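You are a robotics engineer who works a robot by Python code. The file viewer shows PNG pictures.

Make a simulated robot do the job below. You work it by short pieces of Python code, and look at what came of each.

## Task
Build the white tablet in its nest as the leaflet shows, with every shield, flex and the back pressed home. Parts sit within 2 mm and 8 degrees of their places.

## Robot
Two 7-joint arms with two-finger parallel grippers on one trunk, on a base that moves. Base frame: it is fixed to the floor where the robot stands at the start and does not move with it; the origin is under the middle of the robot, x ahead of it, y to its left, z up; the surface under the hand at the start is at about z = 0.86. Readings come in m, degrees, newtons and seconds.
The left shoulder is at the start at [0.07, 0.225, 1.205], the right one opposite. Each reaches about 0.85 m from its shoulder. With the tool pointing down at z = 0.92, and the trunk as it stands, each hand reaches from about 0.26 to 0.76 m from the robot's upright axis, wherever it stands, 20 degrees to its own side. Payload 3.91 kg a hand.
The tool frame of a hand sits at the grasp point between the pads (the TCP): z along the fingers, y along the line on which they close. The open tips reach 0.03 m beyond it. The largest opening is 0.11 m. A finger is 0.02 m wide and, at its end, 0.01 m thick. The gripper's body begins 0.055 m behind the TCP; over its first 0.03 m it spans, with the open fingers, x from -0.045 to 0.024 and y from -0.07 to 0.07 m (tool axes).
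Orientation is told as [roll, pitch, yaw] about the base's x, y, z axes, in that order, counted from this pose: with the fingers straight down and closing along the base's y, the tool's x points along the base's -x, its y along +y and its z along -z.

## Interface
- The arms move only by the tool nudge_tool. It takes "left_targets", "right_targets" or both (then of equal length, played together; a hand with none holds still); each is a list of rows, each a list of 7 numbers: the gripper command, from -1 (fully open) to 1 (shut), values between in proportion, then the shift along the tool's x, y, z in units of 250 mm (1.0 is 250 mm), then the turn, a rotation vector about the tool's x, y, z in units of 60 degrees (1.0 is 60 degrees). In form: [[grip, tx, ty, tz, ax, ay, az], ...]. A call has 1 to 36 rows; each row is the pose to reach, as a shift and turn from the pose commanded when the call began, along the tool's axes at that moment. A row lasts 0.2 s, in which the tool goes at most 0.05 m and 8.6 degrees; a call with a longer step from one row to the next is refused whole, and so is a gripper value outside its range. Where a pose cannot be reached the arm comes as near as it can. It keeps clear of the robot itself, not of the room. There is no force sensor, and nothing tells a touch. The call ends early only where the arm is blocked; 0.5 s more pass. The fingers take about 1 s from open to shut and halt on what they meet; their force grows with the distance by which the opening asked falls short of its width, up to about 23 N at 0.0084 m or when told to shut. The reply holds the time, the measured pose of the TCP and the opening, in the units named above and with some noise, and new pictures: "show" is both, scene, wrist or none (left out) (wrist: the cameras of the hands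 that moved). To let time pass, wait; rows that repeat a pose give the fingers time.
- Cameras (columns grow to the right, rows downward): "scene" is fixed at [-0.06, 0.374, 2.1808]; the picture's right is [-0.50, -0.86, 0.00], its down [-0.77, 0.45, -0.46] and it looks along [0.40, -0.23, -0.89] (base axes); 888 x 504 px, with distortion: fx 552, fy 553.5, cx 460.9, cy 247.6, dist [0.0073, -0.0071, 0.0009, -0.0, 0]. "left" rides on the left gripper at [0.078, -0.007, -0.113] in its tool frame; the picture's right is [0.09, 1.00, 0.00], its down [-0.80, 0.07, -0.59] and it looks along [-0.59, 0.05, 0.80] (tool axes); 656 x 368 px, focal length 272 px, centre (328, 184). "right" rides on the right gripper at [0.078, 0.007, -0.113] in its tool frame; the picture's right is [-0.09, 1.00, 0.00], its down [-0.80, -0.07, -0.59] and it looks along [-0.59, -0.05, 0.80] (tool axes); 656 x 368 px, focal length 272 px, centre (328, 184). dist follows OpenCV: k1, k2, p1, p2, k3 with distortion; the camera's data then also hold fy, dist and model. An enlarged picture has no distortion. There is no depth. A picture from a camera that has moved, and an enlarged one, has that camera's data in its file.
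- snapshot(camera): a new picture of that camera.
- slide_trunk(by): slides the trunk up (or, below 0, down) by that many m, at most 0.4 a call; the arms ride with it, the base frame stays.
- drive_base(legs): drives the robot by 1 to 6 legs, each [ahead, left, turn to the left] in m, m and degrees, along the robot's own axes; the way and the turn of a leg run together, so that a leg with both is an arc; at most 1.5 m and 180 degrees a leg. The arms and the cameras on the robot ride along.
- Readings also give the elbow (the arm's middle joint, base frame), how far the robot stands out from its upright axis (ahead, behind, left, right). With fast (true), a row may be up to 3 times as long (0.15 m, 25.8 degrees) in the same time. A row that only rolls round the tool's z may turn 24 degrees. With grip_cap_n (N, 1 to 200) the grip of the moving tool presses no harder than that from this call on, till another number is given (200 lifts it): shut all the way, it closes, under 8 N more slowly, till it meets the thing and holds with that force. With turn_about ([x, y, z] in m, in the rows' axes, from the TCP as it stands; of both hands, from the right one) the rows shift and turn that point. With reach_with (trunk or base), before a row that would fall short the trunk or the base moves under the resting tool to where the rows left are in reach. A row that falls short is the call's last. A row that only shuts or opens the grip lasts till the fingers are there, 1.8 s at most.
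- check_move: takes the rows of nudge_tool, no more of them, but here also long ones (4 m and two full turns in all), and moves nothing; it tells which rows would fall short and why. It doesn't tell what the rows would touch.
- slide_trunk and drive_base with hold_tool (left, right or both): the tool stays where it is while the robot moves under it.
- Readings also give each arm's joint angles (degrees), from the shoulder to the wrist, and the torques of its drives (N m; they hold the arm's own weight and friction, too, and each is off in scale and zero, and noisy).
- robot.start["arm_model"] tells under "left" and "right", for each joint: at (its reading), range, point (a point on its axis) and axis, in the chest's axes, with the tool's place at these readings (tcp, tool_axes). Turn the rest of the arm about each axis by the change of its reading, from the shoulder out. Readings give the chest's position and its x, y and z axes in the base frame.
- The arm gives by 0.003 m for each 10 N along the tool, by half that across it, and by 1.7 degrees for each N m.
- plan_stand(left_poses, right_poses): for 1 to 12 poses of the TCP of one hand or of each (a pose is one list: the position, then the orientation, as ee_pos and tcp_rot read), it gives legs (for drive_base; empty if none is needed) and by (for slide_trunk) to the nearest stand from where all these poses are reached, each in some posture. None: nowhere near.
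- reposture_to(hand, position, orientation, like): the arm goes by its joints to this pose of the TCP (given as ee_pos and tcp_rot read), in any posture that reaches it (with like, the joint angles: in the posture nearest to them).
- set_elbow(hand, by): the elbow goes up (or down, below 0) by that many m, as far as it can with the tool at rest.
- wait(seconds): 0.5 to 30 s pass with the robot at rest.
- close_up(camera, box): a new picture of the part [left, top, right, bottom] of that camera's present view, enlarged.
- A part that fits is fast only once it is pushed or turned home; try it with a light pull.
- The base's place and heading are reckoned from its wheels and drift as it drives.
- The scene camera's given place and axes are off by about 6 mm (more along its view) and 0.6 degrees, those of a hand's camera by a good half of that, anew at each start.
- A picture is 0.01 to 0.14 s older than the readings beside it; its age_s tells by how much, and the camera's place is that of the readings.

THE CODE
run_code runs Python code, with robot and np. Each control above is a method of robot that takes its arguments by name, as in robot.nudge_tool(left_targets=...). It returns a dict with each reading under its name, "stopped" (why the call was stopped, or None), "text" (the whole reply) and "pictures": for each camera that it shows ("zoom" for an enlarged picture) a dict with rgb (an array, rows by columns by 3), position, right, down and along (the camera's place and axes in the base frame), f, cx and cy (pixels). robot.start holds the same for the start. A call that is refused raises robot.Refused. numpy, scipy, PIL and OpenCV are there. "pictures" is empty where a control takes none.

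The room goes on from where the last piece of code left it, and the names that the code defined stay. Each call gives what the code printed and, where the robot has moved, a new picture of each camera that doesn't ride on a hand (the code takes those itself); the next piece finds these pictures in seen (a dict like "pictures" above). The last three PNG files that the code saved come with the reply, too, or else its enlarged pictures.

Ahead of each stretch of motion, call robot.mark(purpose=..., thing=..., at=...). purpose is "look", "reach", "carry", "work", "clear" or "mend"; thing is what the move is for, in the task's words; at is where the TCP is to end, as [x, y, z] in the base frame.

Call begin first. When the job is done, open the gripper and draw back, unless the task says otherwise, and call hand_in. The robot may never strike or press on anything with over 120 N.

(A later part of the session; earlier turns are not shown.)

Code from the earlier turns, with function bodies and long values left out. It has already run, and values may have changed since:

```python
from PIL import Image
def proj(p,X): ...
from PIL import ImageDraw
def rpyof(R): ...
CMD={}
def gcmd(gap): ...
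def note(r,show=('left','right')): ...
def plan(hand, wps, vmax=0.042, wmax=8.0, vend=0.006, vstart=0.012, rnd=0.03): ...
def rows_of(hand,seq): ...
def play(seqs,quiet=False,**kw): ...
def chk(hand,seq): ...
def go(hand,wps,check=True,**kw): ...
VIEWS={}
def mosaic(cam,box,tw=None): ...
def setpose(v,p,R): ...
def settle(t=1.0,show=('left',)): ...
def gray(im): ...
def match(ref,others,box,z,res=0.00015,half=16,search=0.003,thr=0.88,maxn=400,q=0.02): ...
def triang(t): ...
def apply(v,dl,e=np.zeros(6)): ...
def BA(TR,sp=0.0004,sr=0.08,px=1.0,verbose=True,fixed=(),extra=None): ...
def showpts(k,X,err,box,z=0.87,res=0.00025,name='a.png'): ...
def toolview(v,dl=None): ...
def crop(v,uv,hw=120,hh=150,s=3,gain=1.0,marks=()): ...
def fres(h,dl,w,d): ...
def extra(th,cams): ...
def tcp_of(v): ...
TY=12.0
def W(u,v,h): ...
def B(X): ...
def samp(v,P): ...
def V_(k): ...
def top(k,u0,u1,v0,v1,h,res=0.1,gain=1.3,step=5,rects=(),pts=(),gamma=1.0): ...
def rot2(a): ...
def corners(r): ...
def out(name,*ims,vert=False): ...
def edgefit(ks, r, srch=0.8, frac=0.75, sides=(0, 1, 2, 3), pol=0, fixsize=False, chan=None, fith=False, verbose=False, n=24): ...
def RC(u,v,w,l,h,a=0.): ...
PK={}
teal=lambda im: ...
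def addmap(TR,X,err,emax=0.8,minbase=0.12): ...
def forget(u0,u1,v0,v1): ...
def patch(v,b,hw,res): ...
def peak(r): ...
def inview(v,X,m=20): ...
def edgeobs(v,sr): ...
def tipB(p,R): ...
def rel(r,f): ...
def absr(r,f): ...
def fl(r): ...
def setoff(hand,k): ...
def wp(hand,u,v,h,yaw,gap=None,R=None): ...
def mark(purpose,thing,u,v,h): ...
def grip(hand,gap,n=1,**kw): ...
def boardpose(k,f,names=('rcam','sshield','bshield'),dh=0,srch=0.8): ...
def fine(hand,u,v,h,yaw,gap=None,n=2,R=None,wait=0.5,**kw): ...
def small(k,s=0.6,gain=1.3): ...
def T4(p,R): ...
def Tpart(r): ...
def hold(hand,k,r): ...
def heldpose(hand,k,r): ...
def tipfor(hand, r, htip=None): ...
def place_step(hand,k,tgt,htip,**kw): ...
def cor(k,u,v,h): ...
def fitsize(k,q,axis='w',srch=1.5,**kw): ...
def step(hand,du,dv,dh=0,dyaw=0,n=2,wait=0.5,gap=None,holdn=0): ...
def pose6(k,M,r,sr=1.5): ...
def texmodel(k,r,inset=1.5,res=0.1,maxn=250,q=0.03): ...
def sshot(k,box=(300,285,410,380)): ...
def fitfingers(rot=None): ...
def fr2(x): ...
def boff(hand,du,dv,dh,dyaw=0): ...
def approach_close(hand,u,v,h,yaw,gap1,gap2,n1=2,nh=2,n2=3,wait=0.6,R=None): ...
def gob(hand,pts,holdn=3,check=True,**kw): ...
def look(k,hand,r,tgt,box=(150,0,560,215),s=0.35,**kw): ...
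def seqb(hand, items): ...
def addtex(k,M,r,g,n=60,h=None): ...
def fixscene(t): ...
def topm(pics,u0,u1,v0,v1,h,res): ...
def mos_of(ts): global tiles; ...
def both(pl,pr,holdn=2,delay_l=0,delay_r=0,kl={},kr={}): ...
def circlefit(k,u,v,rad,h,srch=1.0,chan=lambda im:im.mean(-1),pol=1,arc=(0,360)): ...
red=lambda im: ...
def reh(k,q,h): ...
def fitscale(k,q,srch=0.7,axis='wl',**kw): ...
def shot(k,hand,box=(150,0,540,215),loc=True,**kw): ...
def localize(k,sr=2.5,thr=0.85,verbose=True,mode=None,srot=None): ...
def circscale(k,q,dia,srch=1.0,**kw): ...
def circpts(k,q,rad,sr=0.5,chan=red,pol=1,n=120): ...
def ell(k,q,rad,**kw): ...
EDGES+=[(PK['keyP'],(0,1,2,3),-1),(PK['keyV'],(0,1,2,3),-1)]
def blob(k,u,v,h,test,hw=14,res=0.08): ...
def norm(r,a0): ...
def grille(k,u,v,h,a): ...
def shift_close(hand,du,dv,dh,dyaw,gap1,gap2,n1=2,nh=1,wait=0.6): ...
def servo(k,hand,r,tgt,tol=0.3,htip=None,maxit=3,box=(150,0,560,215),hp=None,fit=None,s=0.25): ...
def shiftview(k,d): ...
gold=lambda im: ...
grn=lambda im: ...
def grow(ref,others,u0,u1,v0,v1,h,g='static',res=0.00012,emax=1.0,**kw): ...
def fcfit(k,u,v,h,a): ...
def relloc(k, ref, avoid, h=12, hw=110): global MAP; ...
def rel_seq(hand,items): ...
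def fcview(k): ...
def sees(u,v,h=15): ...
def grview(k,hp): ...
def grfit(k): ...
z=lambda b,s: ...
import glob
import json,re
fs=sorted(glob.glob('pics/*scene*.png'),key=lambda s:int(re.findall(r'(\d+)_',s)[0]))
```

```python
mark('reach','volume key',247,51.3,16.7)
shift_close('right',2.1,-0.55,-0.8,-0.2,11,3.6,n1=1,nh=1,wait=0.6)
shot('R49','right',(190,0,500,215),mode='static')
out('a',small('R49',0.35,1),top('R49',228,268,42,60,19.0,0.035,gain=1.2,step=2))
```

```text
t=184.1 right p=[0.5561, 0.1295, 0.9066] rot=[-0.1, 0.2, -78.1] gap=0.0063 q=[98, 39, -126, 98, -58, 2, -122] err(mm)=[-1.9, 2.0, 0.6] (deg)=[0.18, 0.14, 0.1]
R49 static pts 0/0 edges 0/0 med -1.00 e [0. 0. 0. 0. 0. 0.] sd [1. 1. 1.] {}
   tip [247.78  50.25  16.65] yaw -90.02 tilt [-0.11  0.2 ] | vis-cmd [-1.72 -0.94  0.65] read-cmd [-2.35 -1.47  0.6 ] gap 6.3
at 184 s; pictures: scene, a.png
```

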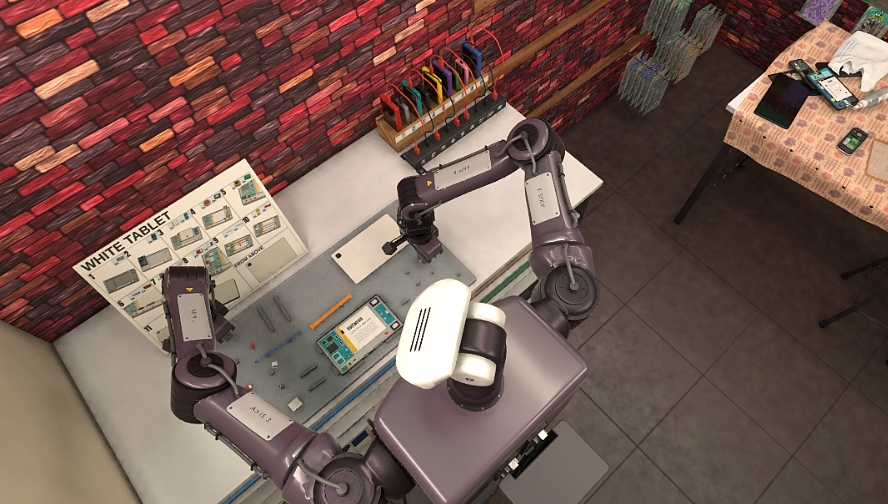

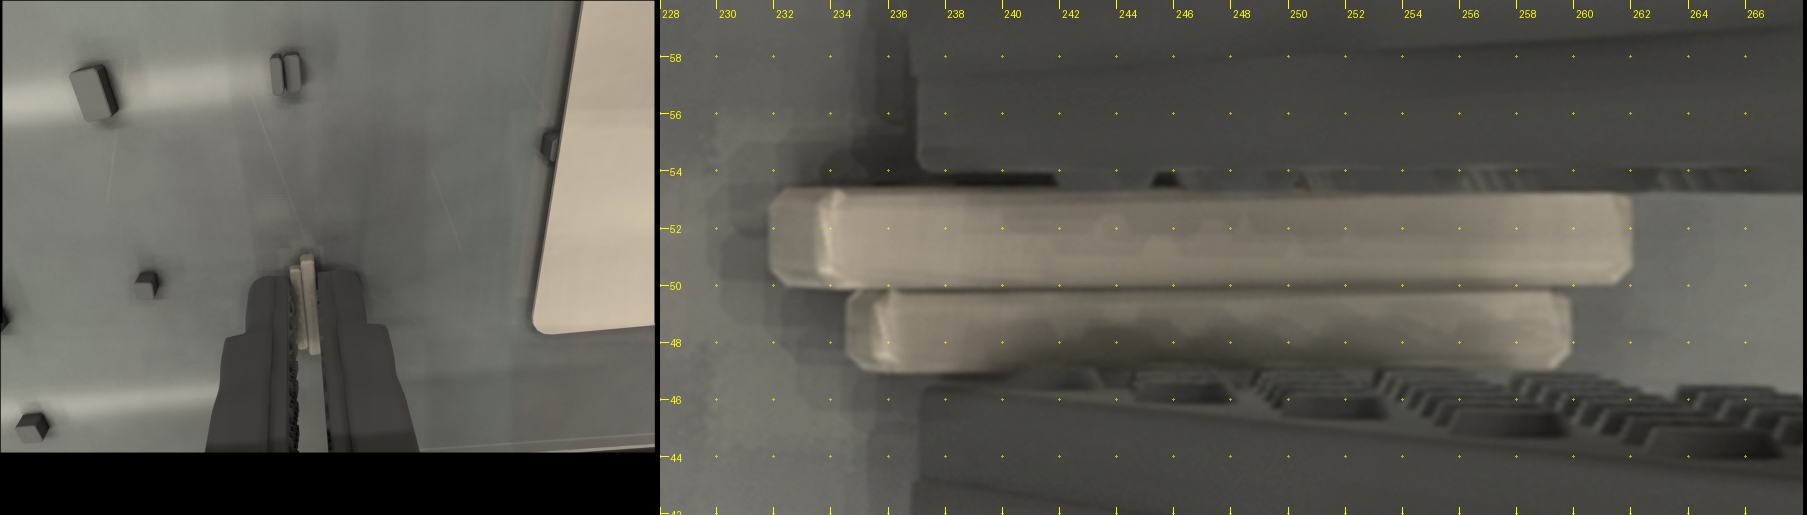

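```python
KV=RC(247.6,51.65,28,3.5,19.1,-0.3);hold('right','R49',KV)
tg=dict(PK['keyV']);u,v,h,R=tipfor('right',tg,19.5);yaw=(rpyof(R)[2]-TY)%360;print(u,v,yaw)
mark('carry','volume key',u,v,13)
boff('right',-1.7,-0.9,0.6,0);c=CMD['right'];t=tipB(c['p'],c['R'])
p0=(c['p']+[0,0,0.012],c['R'],None)
boff('right',-0.8,-0.8,0.2,0);boff('left',0.2,0.5,0,0)
sr=plan('right',[p0]+[wp('right',*p) for p in [(240,47,45,yaw),(u,v+4,45,yaw),(u,v+4,19.8,yaw)]],vend=0.003,vstart=0.008)
sl=plan('left',[wp('left',*p) for p in [(-238,203,32,-95,14),(-214,154,30,-190,14),(-212.9,152.5,22,-201.7,14),(-212.9,152.5,11,-201.7,14)]],vend=0.003)
print(len(sr),len(sl),chk('right',sr),chk('left',sl))
sr=[(c['p'],c['R'],c['g'])]*max(0,len(sl)-len(sr))+sr
play({'left':sl+[sl[-1]]*2,'right':sr+[sr[-1]]*2});settle(0.6,())
def kview(k,u0,u1,hh,rects): return top(k,u0,u1,-60,-40,hh,0.035,rects=rects,gain=1.4 if k[0]=='R' else 1.7,step=2)
hp=look('R50','right',KV,tg,box=(170,0,540,215))
NV=RC(15.4,-53.55,25,2,16.9,-0.15);NP=RC(-20.6,-53.47,13,2,16.9,-0.15)
out('a',small('R50',0.3,1),kview('R50',-4,38,12.15,[PK['keyV'],NV,dict(hp,col=(0,255,255,200))]))
shot('L29','left',(230,40,430,215),mode='static')
out('b',small('L29',0.45,1.3),top('L29',-226,-200,139,165,12.5,0.04,gain=1.8,step=2))
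```

```text
in tool [ 0.19  1.4  27.54]
15.535728657904835 -51.76225926666022 270.12525804565803
11 18 every row is in reach every row is in reach
t=189.0 left p=[0.5609, 0.6013, 0.8992] rot=[0.3, 0.2, 170.5] gap=0.0141 q=[92, 29, -125, 68, -58, 14, -70] err(mm)=[0.5, 0.3, -1.8] (deg)=[-0.33, -0.15, 0.2]
t=189.0 right p=[0.4136, 0.3359, 0.9098] rot=[-0.1, -0.1, -77.6] gap=0.0063 q=[90, 6, -115, 98, -65, -3, -89] err(mm)=[0.1, 0.6, 0.2] (deg)=[-0.12, 0.08, 0.27]
R50 frame pts 100/107 edges 27/32 med 0.16 e [ 0.61  0.01  0.51 -0.08  0.02  0.08] sd [0.07 0.06 0.11] {'board': [-0.05, -0.51], 'batt': [0.53, -0.14]}
   tip [ 15.45 -45.94  18.73] yaw -89.59 tilt [-0.25 -0.21] | vis-cmd [-1.    1.15 -0.87] read-cmd [-0.62  0.17  0.1 ] gap 6.3
   part (15.24, -44.53) h 21.18  ERR du -0.11 dv 5.83 da 0.28 tilt [-0.41, 0.13]
L29 static pts 0/0 edges 0/0 med -1.00 e [0. 0. 0. 0. 0. 0.] sd [1. 1. 1.] {}
   tip [-213.65  152.79   10.02] yaw 158.49 tilt [0.2  0.08] | vis-cmd [-0.66  0.79 -0.98] read-cmd [-0.18  0.37 -1.9 ] gap 14.1
at 190 s; pictures: scene, a.png, b.png
```

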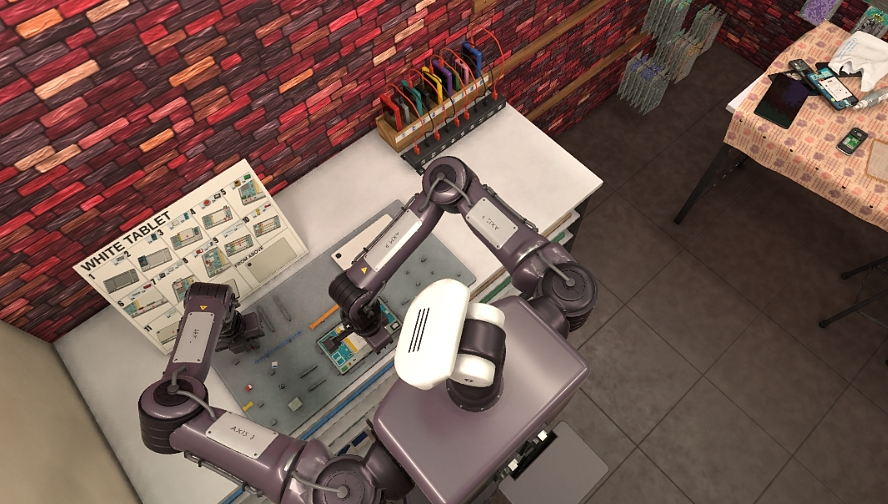

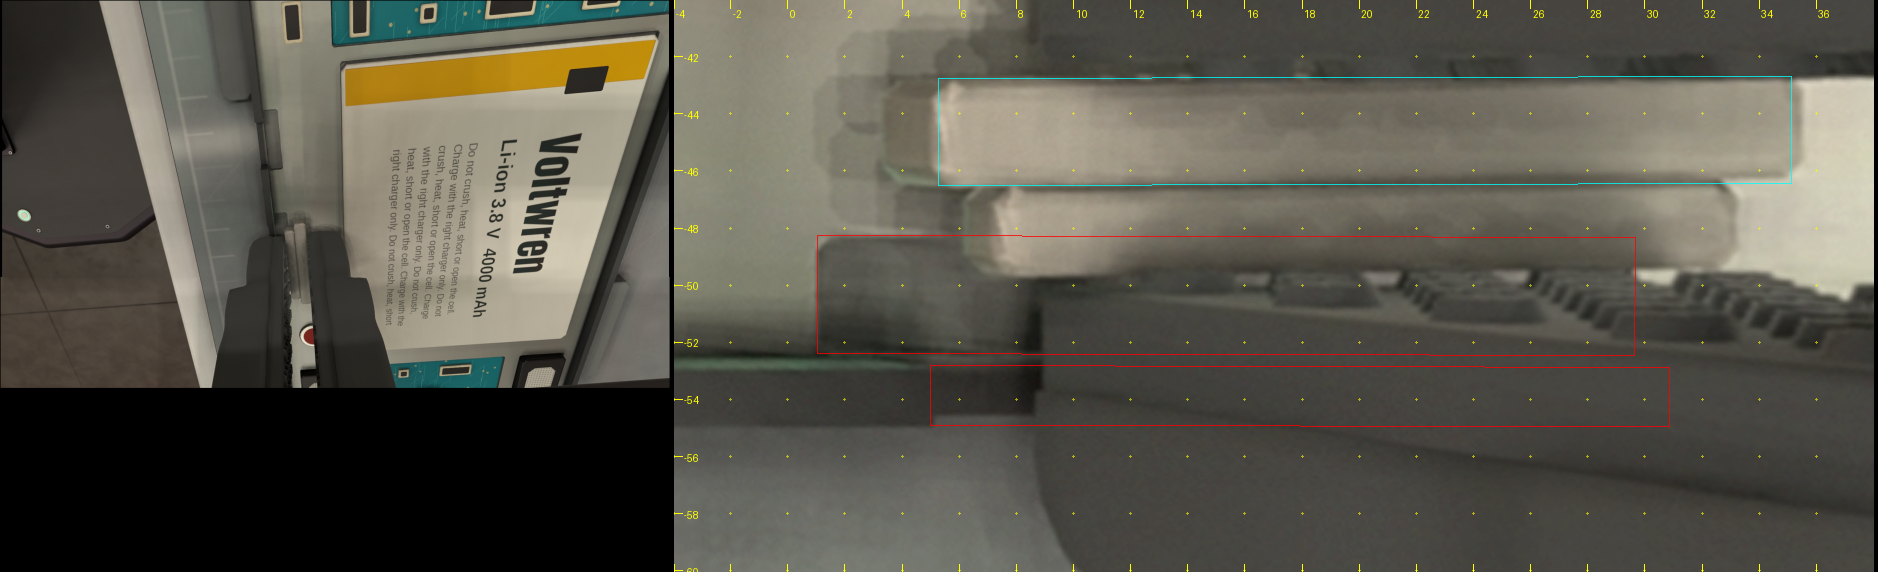

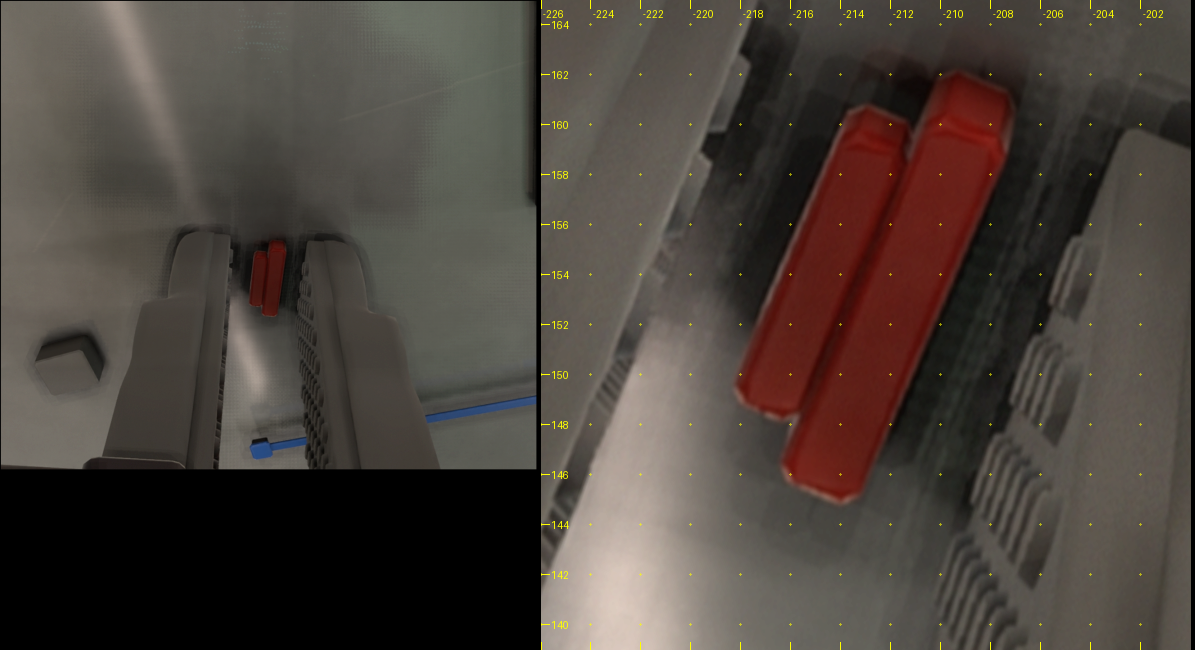

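```python
out('a',top('R48',185,270,-5,65,14.5,0.08,gain=1.6,step=5),top('R49',185,270,-5,65,14.5,0.08,gain=1.6,step=5))
```

```text
at 190 s; pictures: none, as the robot has not moved
```

View /workdir/runs/start0/a.png

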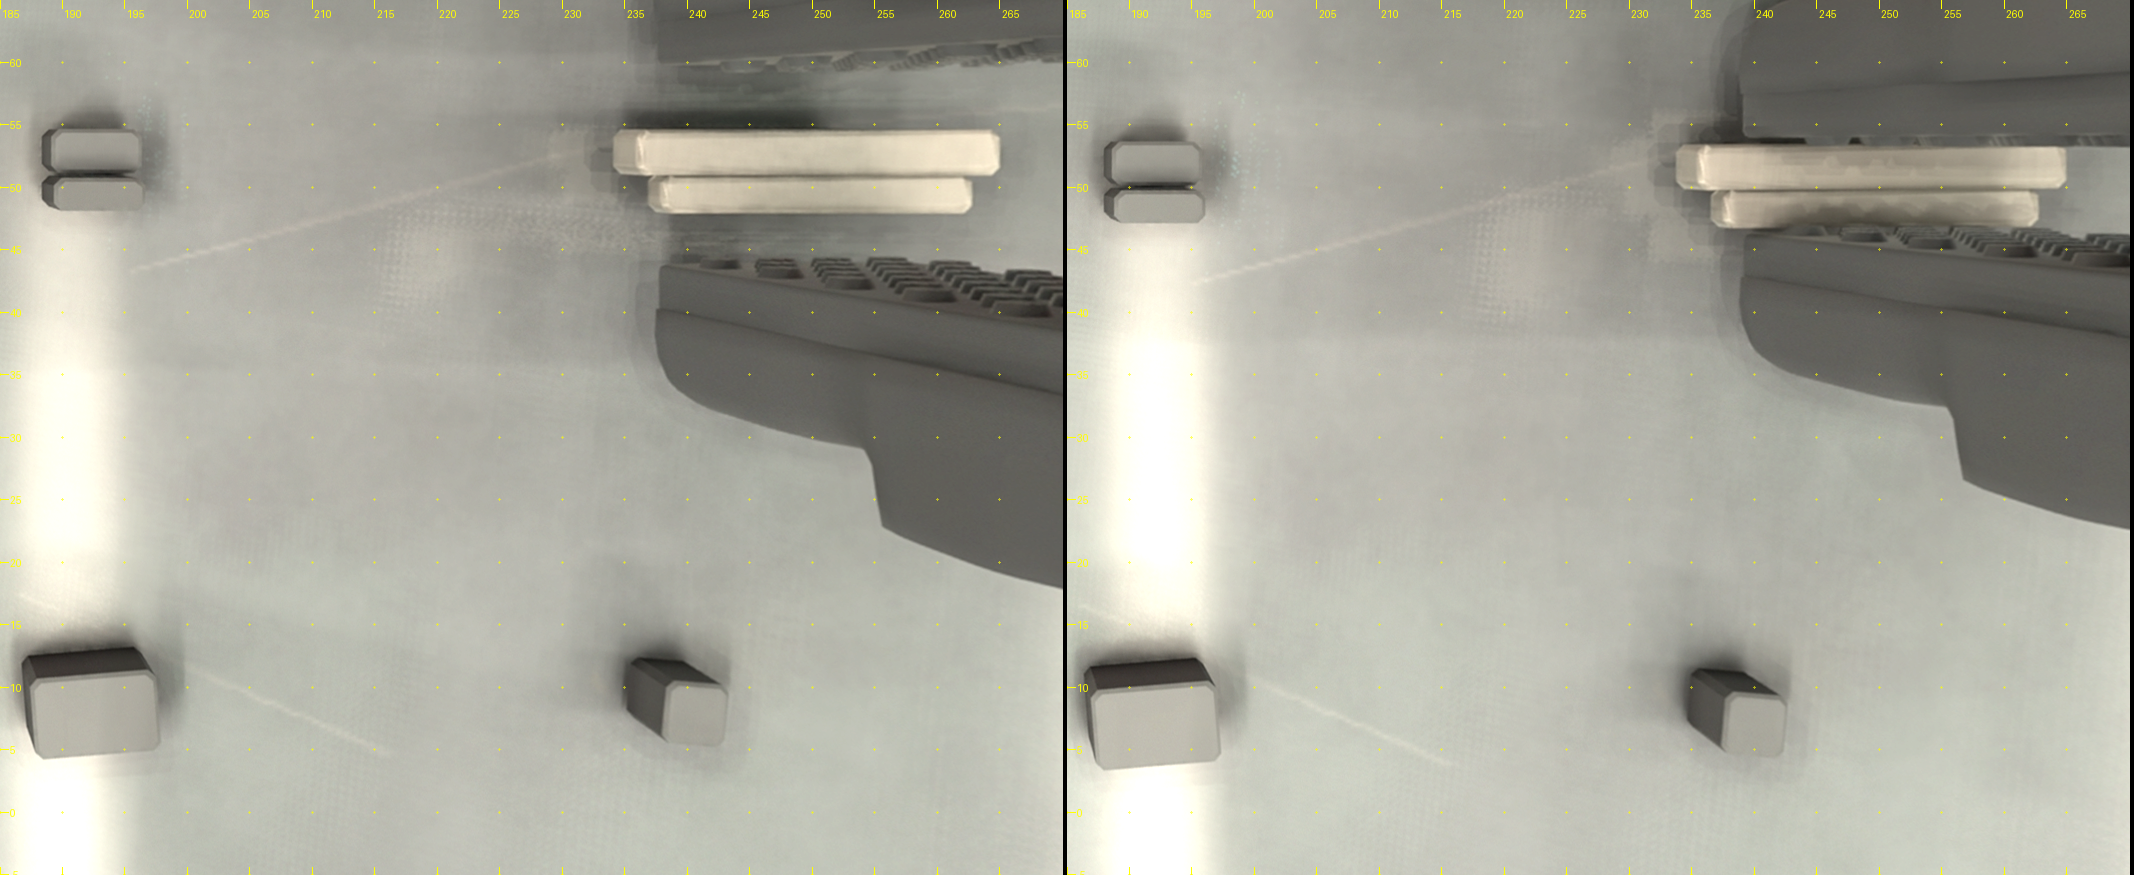

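```python
import copy
VIEWS['R49b']=copy.deepcopy(VIEWS['R49'])
relloc('R49b','R48',None,h=13)
print(tipB(*VIEWS['R48']['tcp']))
out('b',top('R48',228,268,44,58,19.0,0.03,gain=1.2,step=2),top('R49b',228,268,44,58,19.0,0.03,gain=1.2,step=2),vert=True)
```

```text
R49b static pts 23/25 edges 0/0 med 0.22 e [ 1.05 -0.27  0.36  0.   -0.01 -0.02] sd [0.05 0.05 0.09] {}
   tip [248.26  51.23  17.01] yaw -90.05 tilt [-0.1  0.2] | vis-cmd [-1.24  0.03  1.01] read-cmd [-2.35 -1.47  0.6 ] gap 6.3
[245.52700979  51.93617769  18.38030986]
at 190 s; pictures: b.png
```

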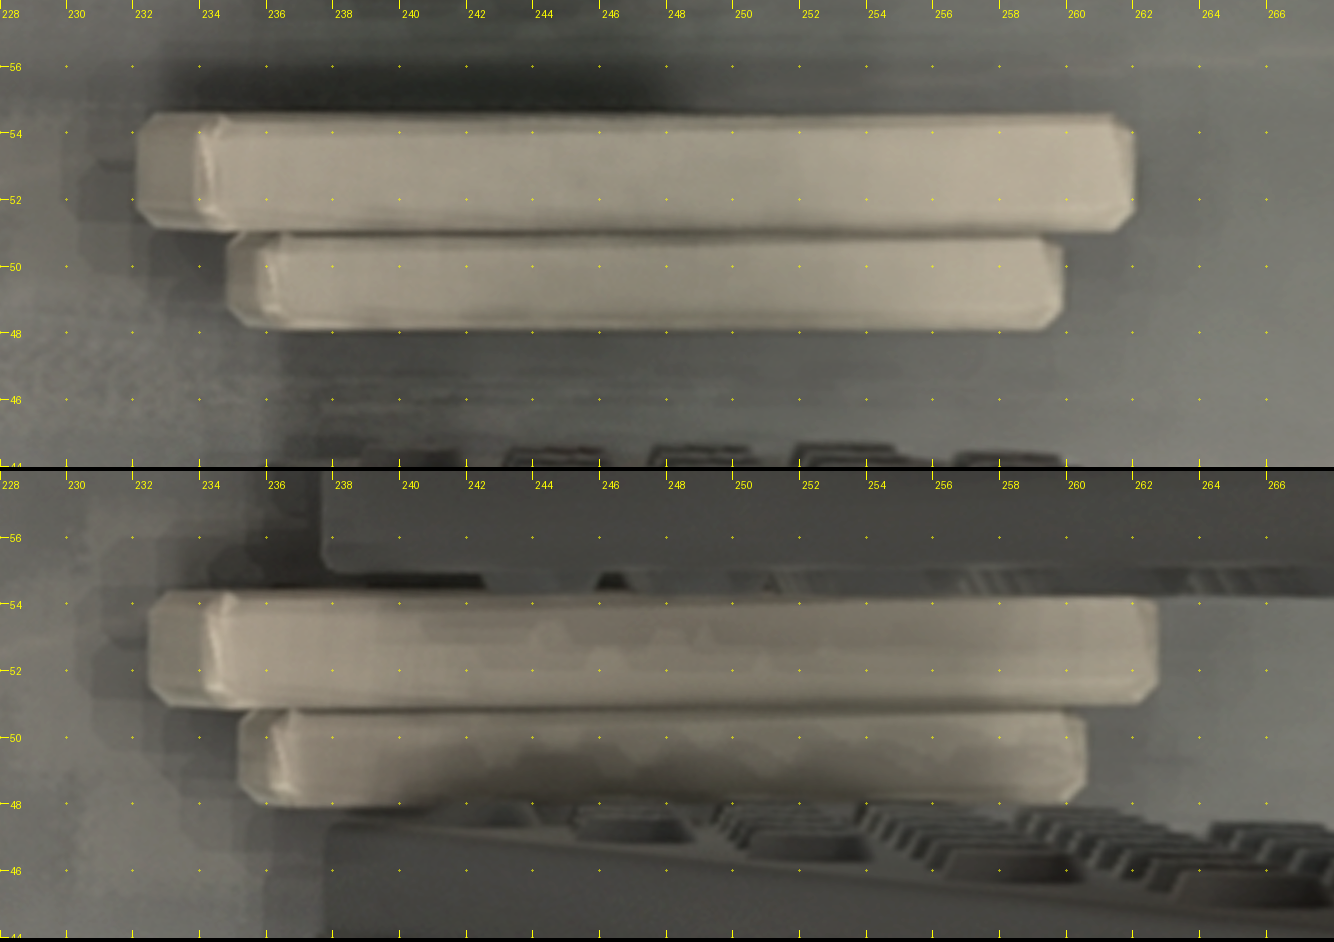

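```python
KV=RC(247.65,52.65,28,3.5,20.05,0.15);hold('right','R49b',KV)
print(heldpose('right','R50',KV))
step('right',0.45,-2.0,-4.5,-0.4,n=1)
hp=look('R51','right',KV,tg,box=(170,0,540,215))
def kv(k,hp): out('a',small(k,0.3,1),kview(k,-4,38,12.15,[PK['keyV'],NV,dict(hp,col=(0,255,255,200)),dict(hp,h=hp['h']-3.9,col=(0,255,0,120))]))
kv('R51',hp)
```

```text
in tool [ 0.62  1.42 26.96]
{'u': 14.81, 'v': -44.51, 'w': 28.0, 'l': 3.5, 'a': 0.6, 'h': 21.76, 'tilt': [-0.41, 0.14]}
t=190.1 right p=[0.4116, 0.3354, 0.9044] rot=[-0.1, -0.1, -78.1] gap=0.0063 q=[90, 6, -116, 98, -64, -4, -88] err(mm)=[0.0, 1.0, -0.7] (deg)=[-0.12, 0.08, 0.17]
extra time 0.3
R51 frame pts 94/100 edges 21/35 med 0.17 e [ 0.51  0.28 -0.05 -0.08  0.02  0.06] sd [0.06 0.06 0.12] {'board': [-0.05, -0.51], 'batt': [0.51, -0.12]}
   tip [ 16.01 -47.67  13.96] yaw -90.06 tilt [-0.27 -0.21] | vis-cmd [-0.89  1.44 -1.14] read-cmd [-1.02  0.01 -0.4 ] gap 6.3
   part (15.38, -46.23) h 16.99  ERR du 0.03 dv 4.13 da 0.28 tilt [-0.41, 0.17]
at 191 s; pictures: scene, a.png
```

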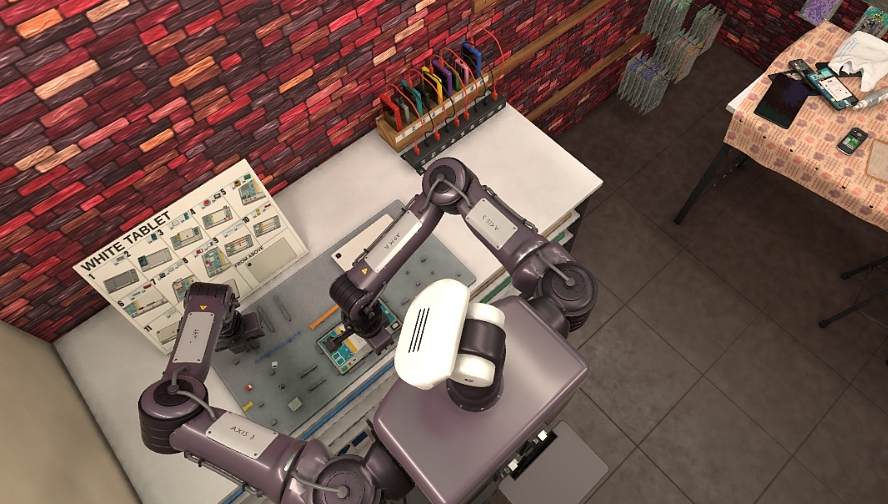

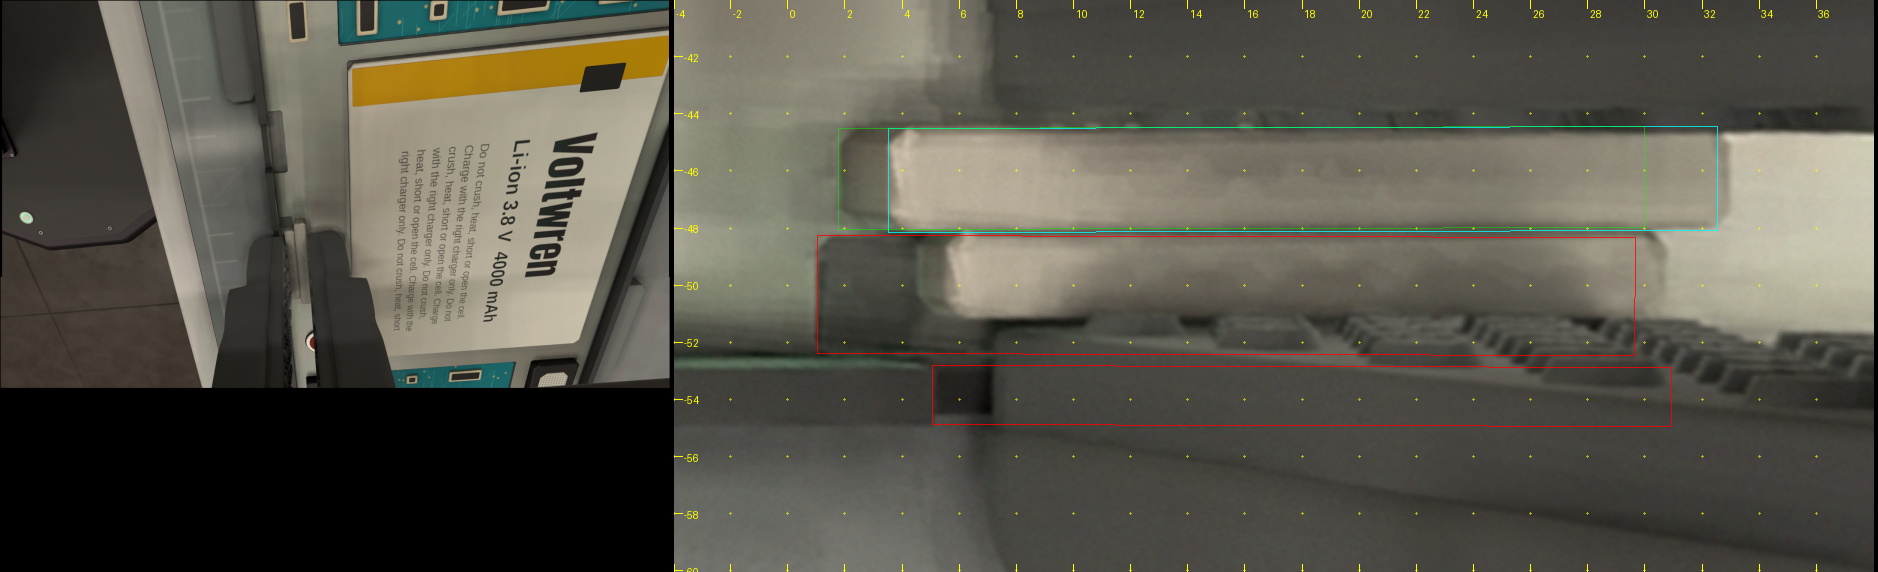

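```python
step('right',-0.1,-4.15,-0.2,-0.2,n=1)
hp=look('R52','right',KV,tg,box=(170,0,540,215));kv('R52',hp)
```

```text
t=191.1 right p=[0.4076, 0.3355, 0.9055] rot=[-0.1, -0.1, -78.1] gap=0.0063 q=[90, 6, -116, 99, -65, -4, -88] err(mm)=[0.1, 1.9, 0.6] (deg)=[-0.12, 0.08, 0.37]
extra time 0.3
R52 frame pts 95/102 edges 21/34 med 0.20 e [ 0.85  0.63 -0.3  -0.08  0.04  0.01] sd [0.06 0.06 0.12] {'board': [-0.05, -0.51], 'batt': [0.5, -0.11]}
   tip [ 15.53 -52.14  14.2 ] yaw -90.07 tilt [-0.21 -0.27] | vis-cmd [-1.3   1.08 -0.7 ] read-cmd [-1.81  0.47  0.5 ] gap 6.3
   part (14.89, -50.71) h 17.23  ERR du -0.46 dv -0.35 da 0.28 tilt [-0.47, 0.11]
at 192 s; pictures: scene, a.png
```

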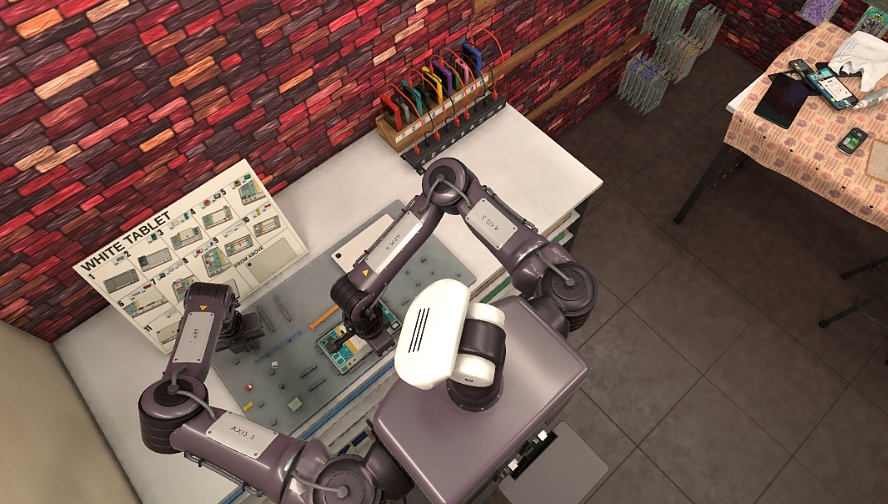

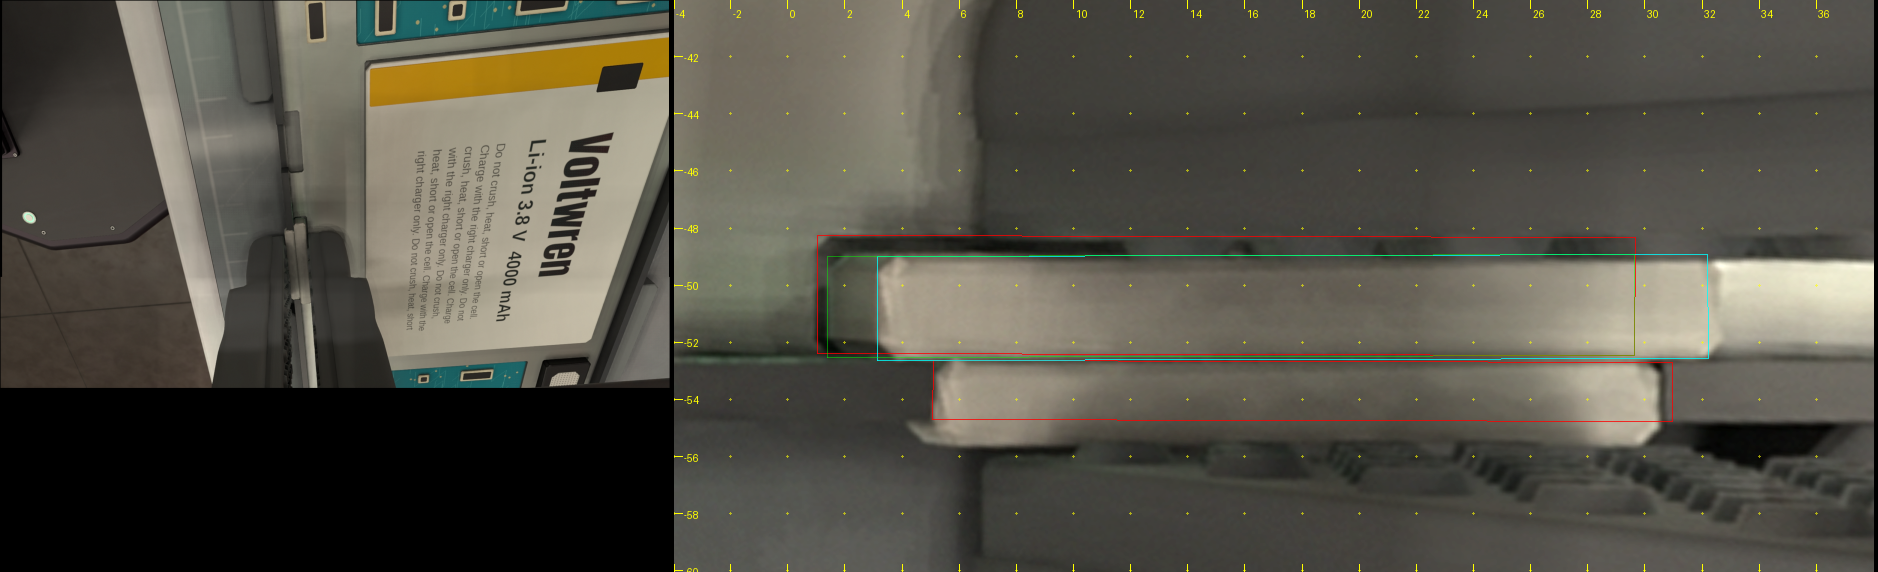

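```python
step('right',0.35,0.3,-1.45,0,n=1)
hp=look('R53','right',KV,tg,box=(170,0,540,215));kv('R53',hp)
```

```text
t=192.6 right p=[0.4075, 0.3344, 0.9032] rot=[-0.1, -0.1, -78.2] gap=0.0063 q=[90, 6, -116, 99, -65, -4, -87] err(mm)=[-0.4, 1.0, -0.3] (deg)=[-0.12, 0.08, 0.27]
extra time 0.8
R53 frame pts 94/101 edges 21/34 med 0.17 e [ 0.85  0.53 -0.09 -0.08  0.03  0.08] sd [0.06 0.06 0.12] {'board': [-0.04, -0.48], 'batt': [0.5, -0.07]}
   tip [ 15.67 -52.33  13.18] yaw -90.09 tilt [-0.11 -0.2 ] | vis-cmd [-1.46  0.55 -0.27] read-cmd [-1.12 -0.26 -0.35] gap 6.3
   part (15.04, -50.90) h 16.22  ERR du -0.31 dv -0.54 da 0.26 tilt [-0.39, 0.01]
at 194 s; pictures: scene, a.png
```

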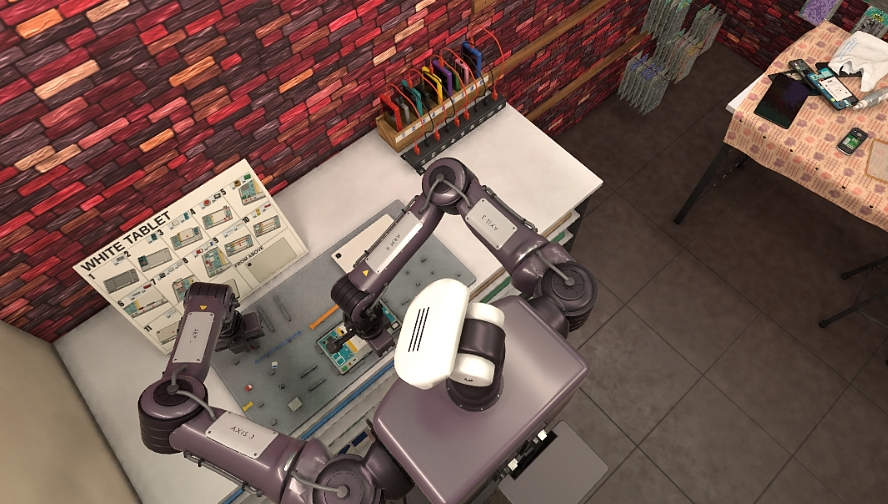

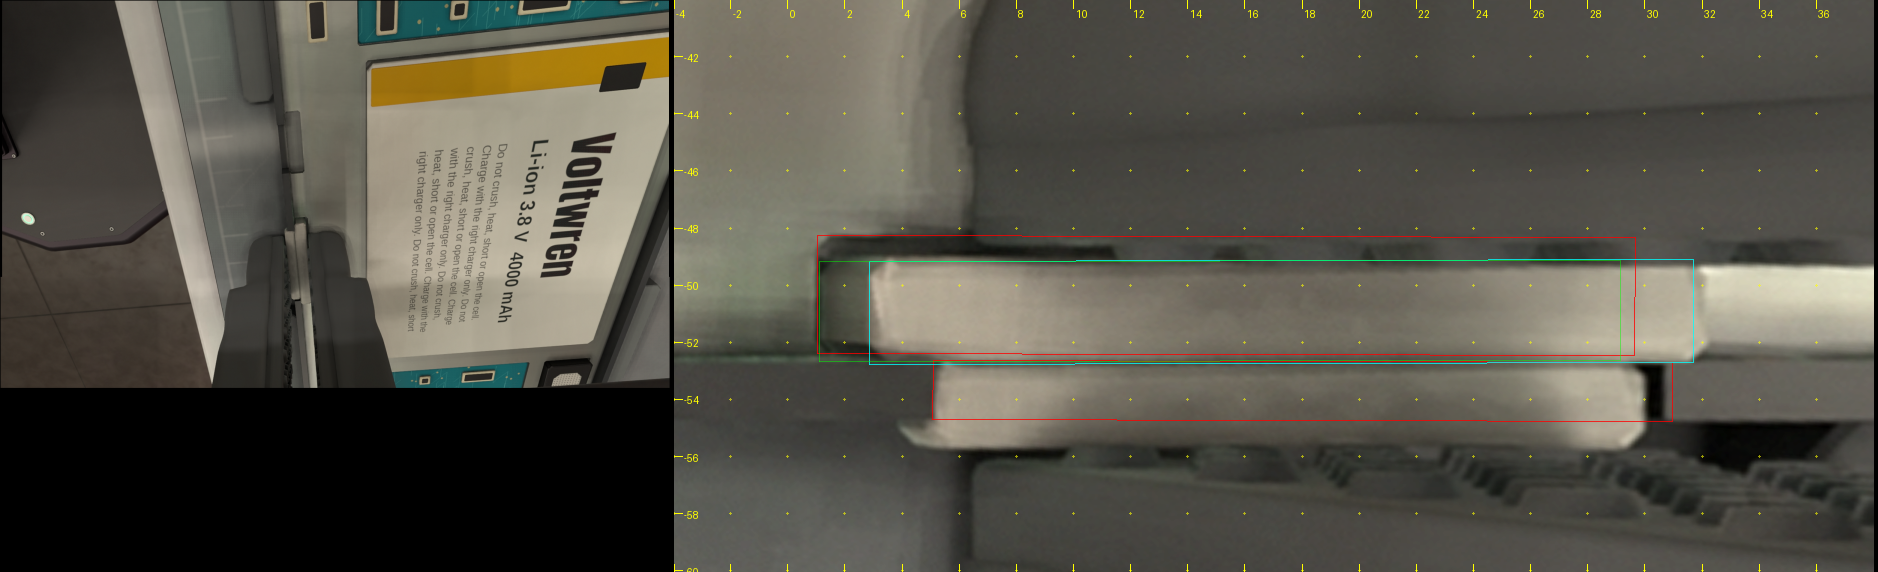

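```python
mark('clear','volume key',15.8,-51.9,13)
step('right',0.25,0.45,-0.2,0,n=1,gap=12,wait=0.7)
shot('R54','right',(170,0,540,215))
kv('R54',dict(PK['keyV'],w=28,l=3.5,h=14.7))
```

```text
t=195.2 right p=[0.4062, 0.3341, 0.9048] rot=[-0.1, -0.2, -78.1] gap=0.0120 q=[90, 6, -116, 99, -65, -4, -87] err(mm)=[-2.2, 0.9, 1.5] (deg)=[-0.22, 0.06, 0.37]
extra time 1.6
R54 frame pts 95/101 edges 23/33 med 0.18 e [ 0.76  0.61 -0.02 -0.08  0.03  0.08] sd [0.06 0.06 0.12] {'board': [-0.05, -0.5], 'batt': [0.49, -0.11]}
   tip [ 16.2  -52.63  13.53] yaw -90.09 tilt [-0.17 -0.24] | vis-cmd [-1.22 -0.18  0.28] read-cmd [-1.36 -1.63  1.55] gap 12.0
at 196 s; pictures: scene, a.png
```

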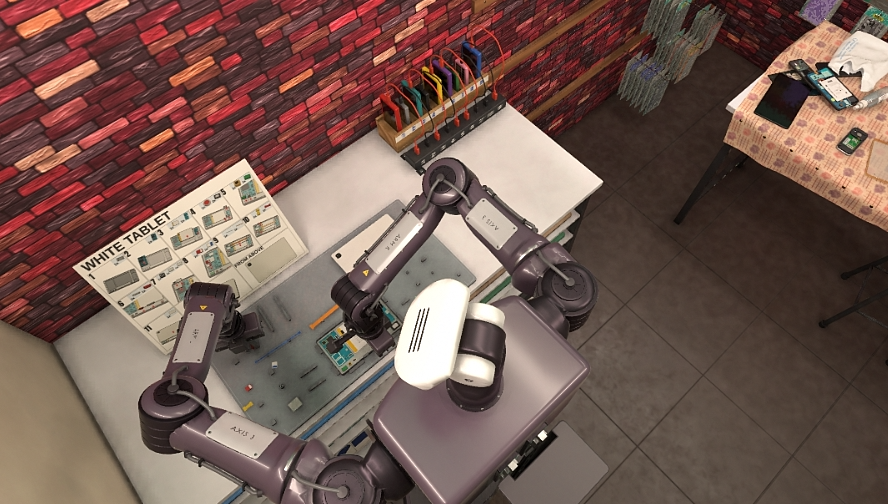

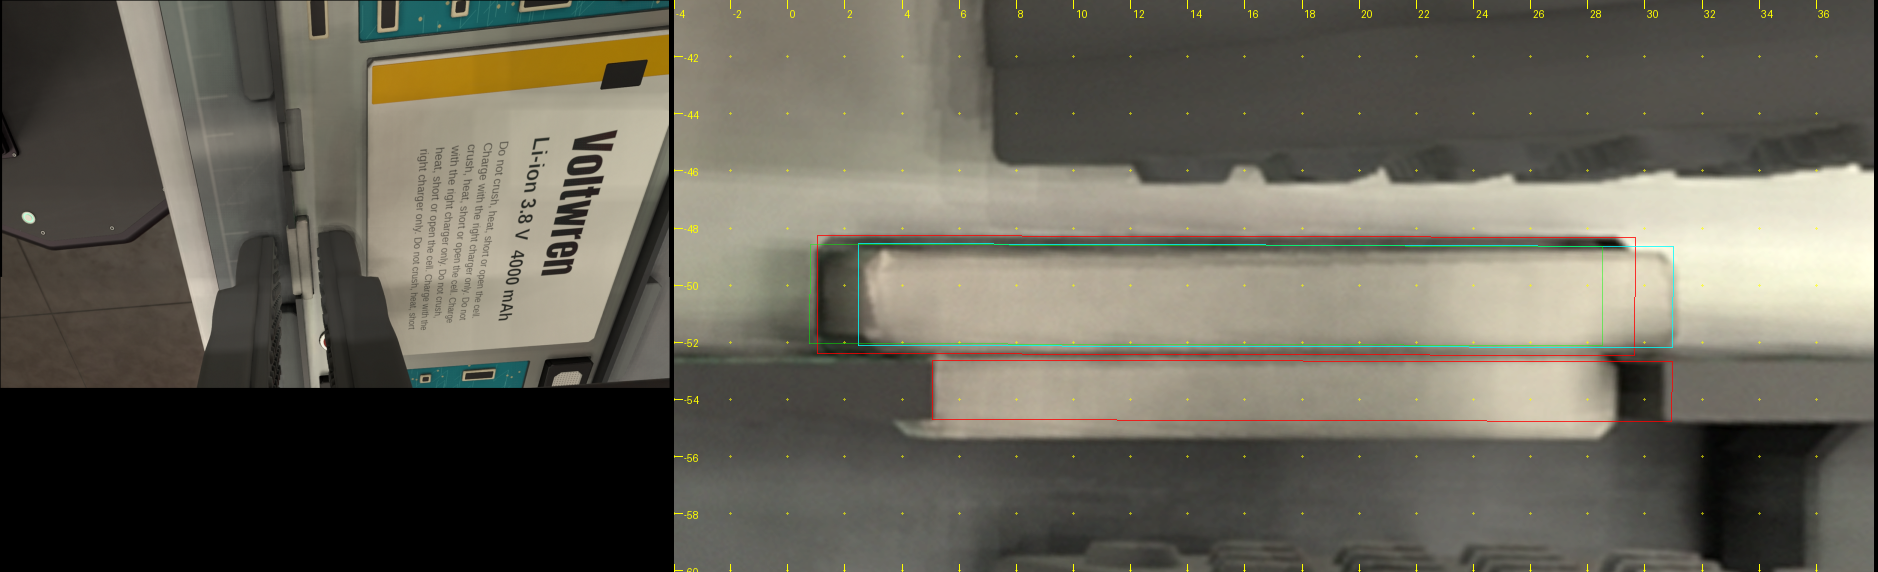

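```python
out('a',*[top(k,-1,8,-57,-46,12.15,0.016,gain=2.2,step=1,gamma=0.8) for k in ('R52','R53','R54')])
sshot('S4',(360,325,400,362));out('b',top('S4',-30,40,-65,-35,14,0.06,gain=1.2))
```

```text
at 196 s; pictures: a.png, b.png
```

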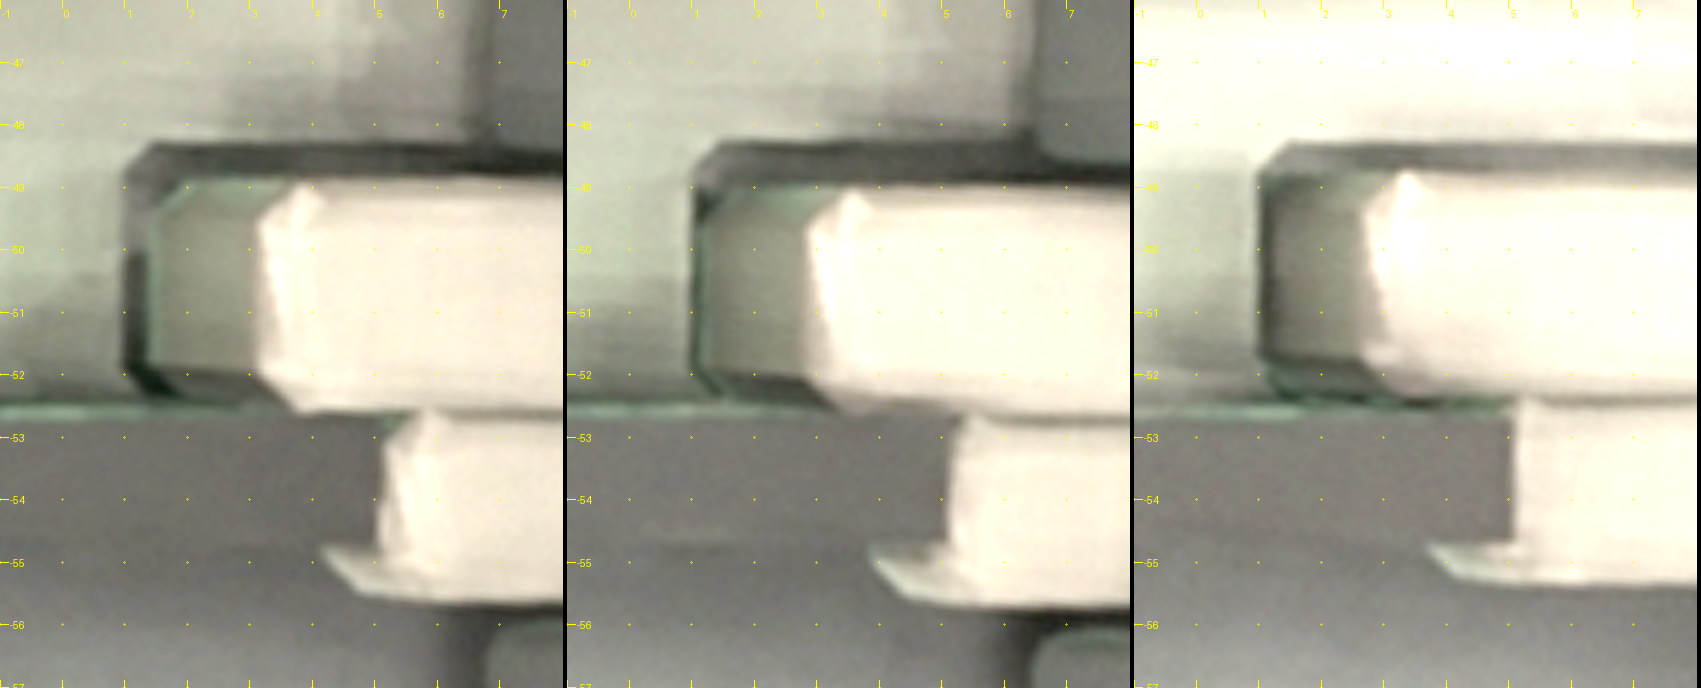

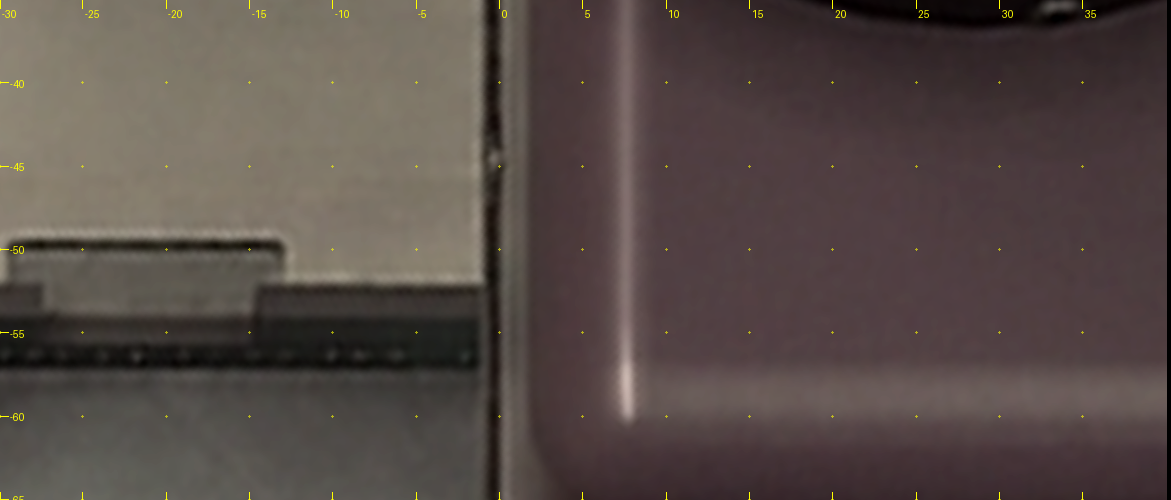

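```python
EDGES[:]=[e for e in EDGES if e[0]['u']!=15.35];forget(-1,32,-57,-46)
def topr(k,uc,vc,a,hw,hl,h,res=0.03,gain=1.5,step=1,gamma=1.0):
    X,Y=np.meshgrid(np.arange(-hw,hw,res)+res/2,np.arange(hl,-hl,-res)-res/2);Rr=rot2(a)
    im=samp(V_(k),W(uc+Rr[0,0]*X+Rr[0,1]*Y,vc+Rr[1,0]*X+Rr[1,1]*Y,h)).astype(np.float32)
    I=Image.fromarray((255*((im*gain/255)**gamma)).clip(0,255).astype(np.uint8));d=ImageDraw.Draw(I,'RGBA')
    for x in np.arange(-(hw//step)*step,hw,step):
        px=(x+hw)/res-0.5;d.line([(px,0),(px,8)],fill=(255,255,0));d.text((px+2,8),'%g'%x,fill=(255,255,0))
        for y in np.arange(-(hl//step)*step,hl,step): py=(hl-y)/res-0.5;d.ellipse([px-1,py-1,px+1,py+1],fill=(255,255,0,150))
    for y in np.arange(-(hl//step)*step,hl,step): py=(hl-y)/res-0.5;d.text((2,py-5),'%g'%y,fill=(255,255,0))
    return np.array(I)
out('a',topr('L29',-211.6,152.3,68.3+180,12,6,12.3,res=0.02,gain=2.2))
sshot('S5',(235,225,480,425));out('b',top('S5',-320,320,-90,250,12,0.4,gain=1.1,step=20))
```

```text
at 196 s; pictures: a.png, b.png
```

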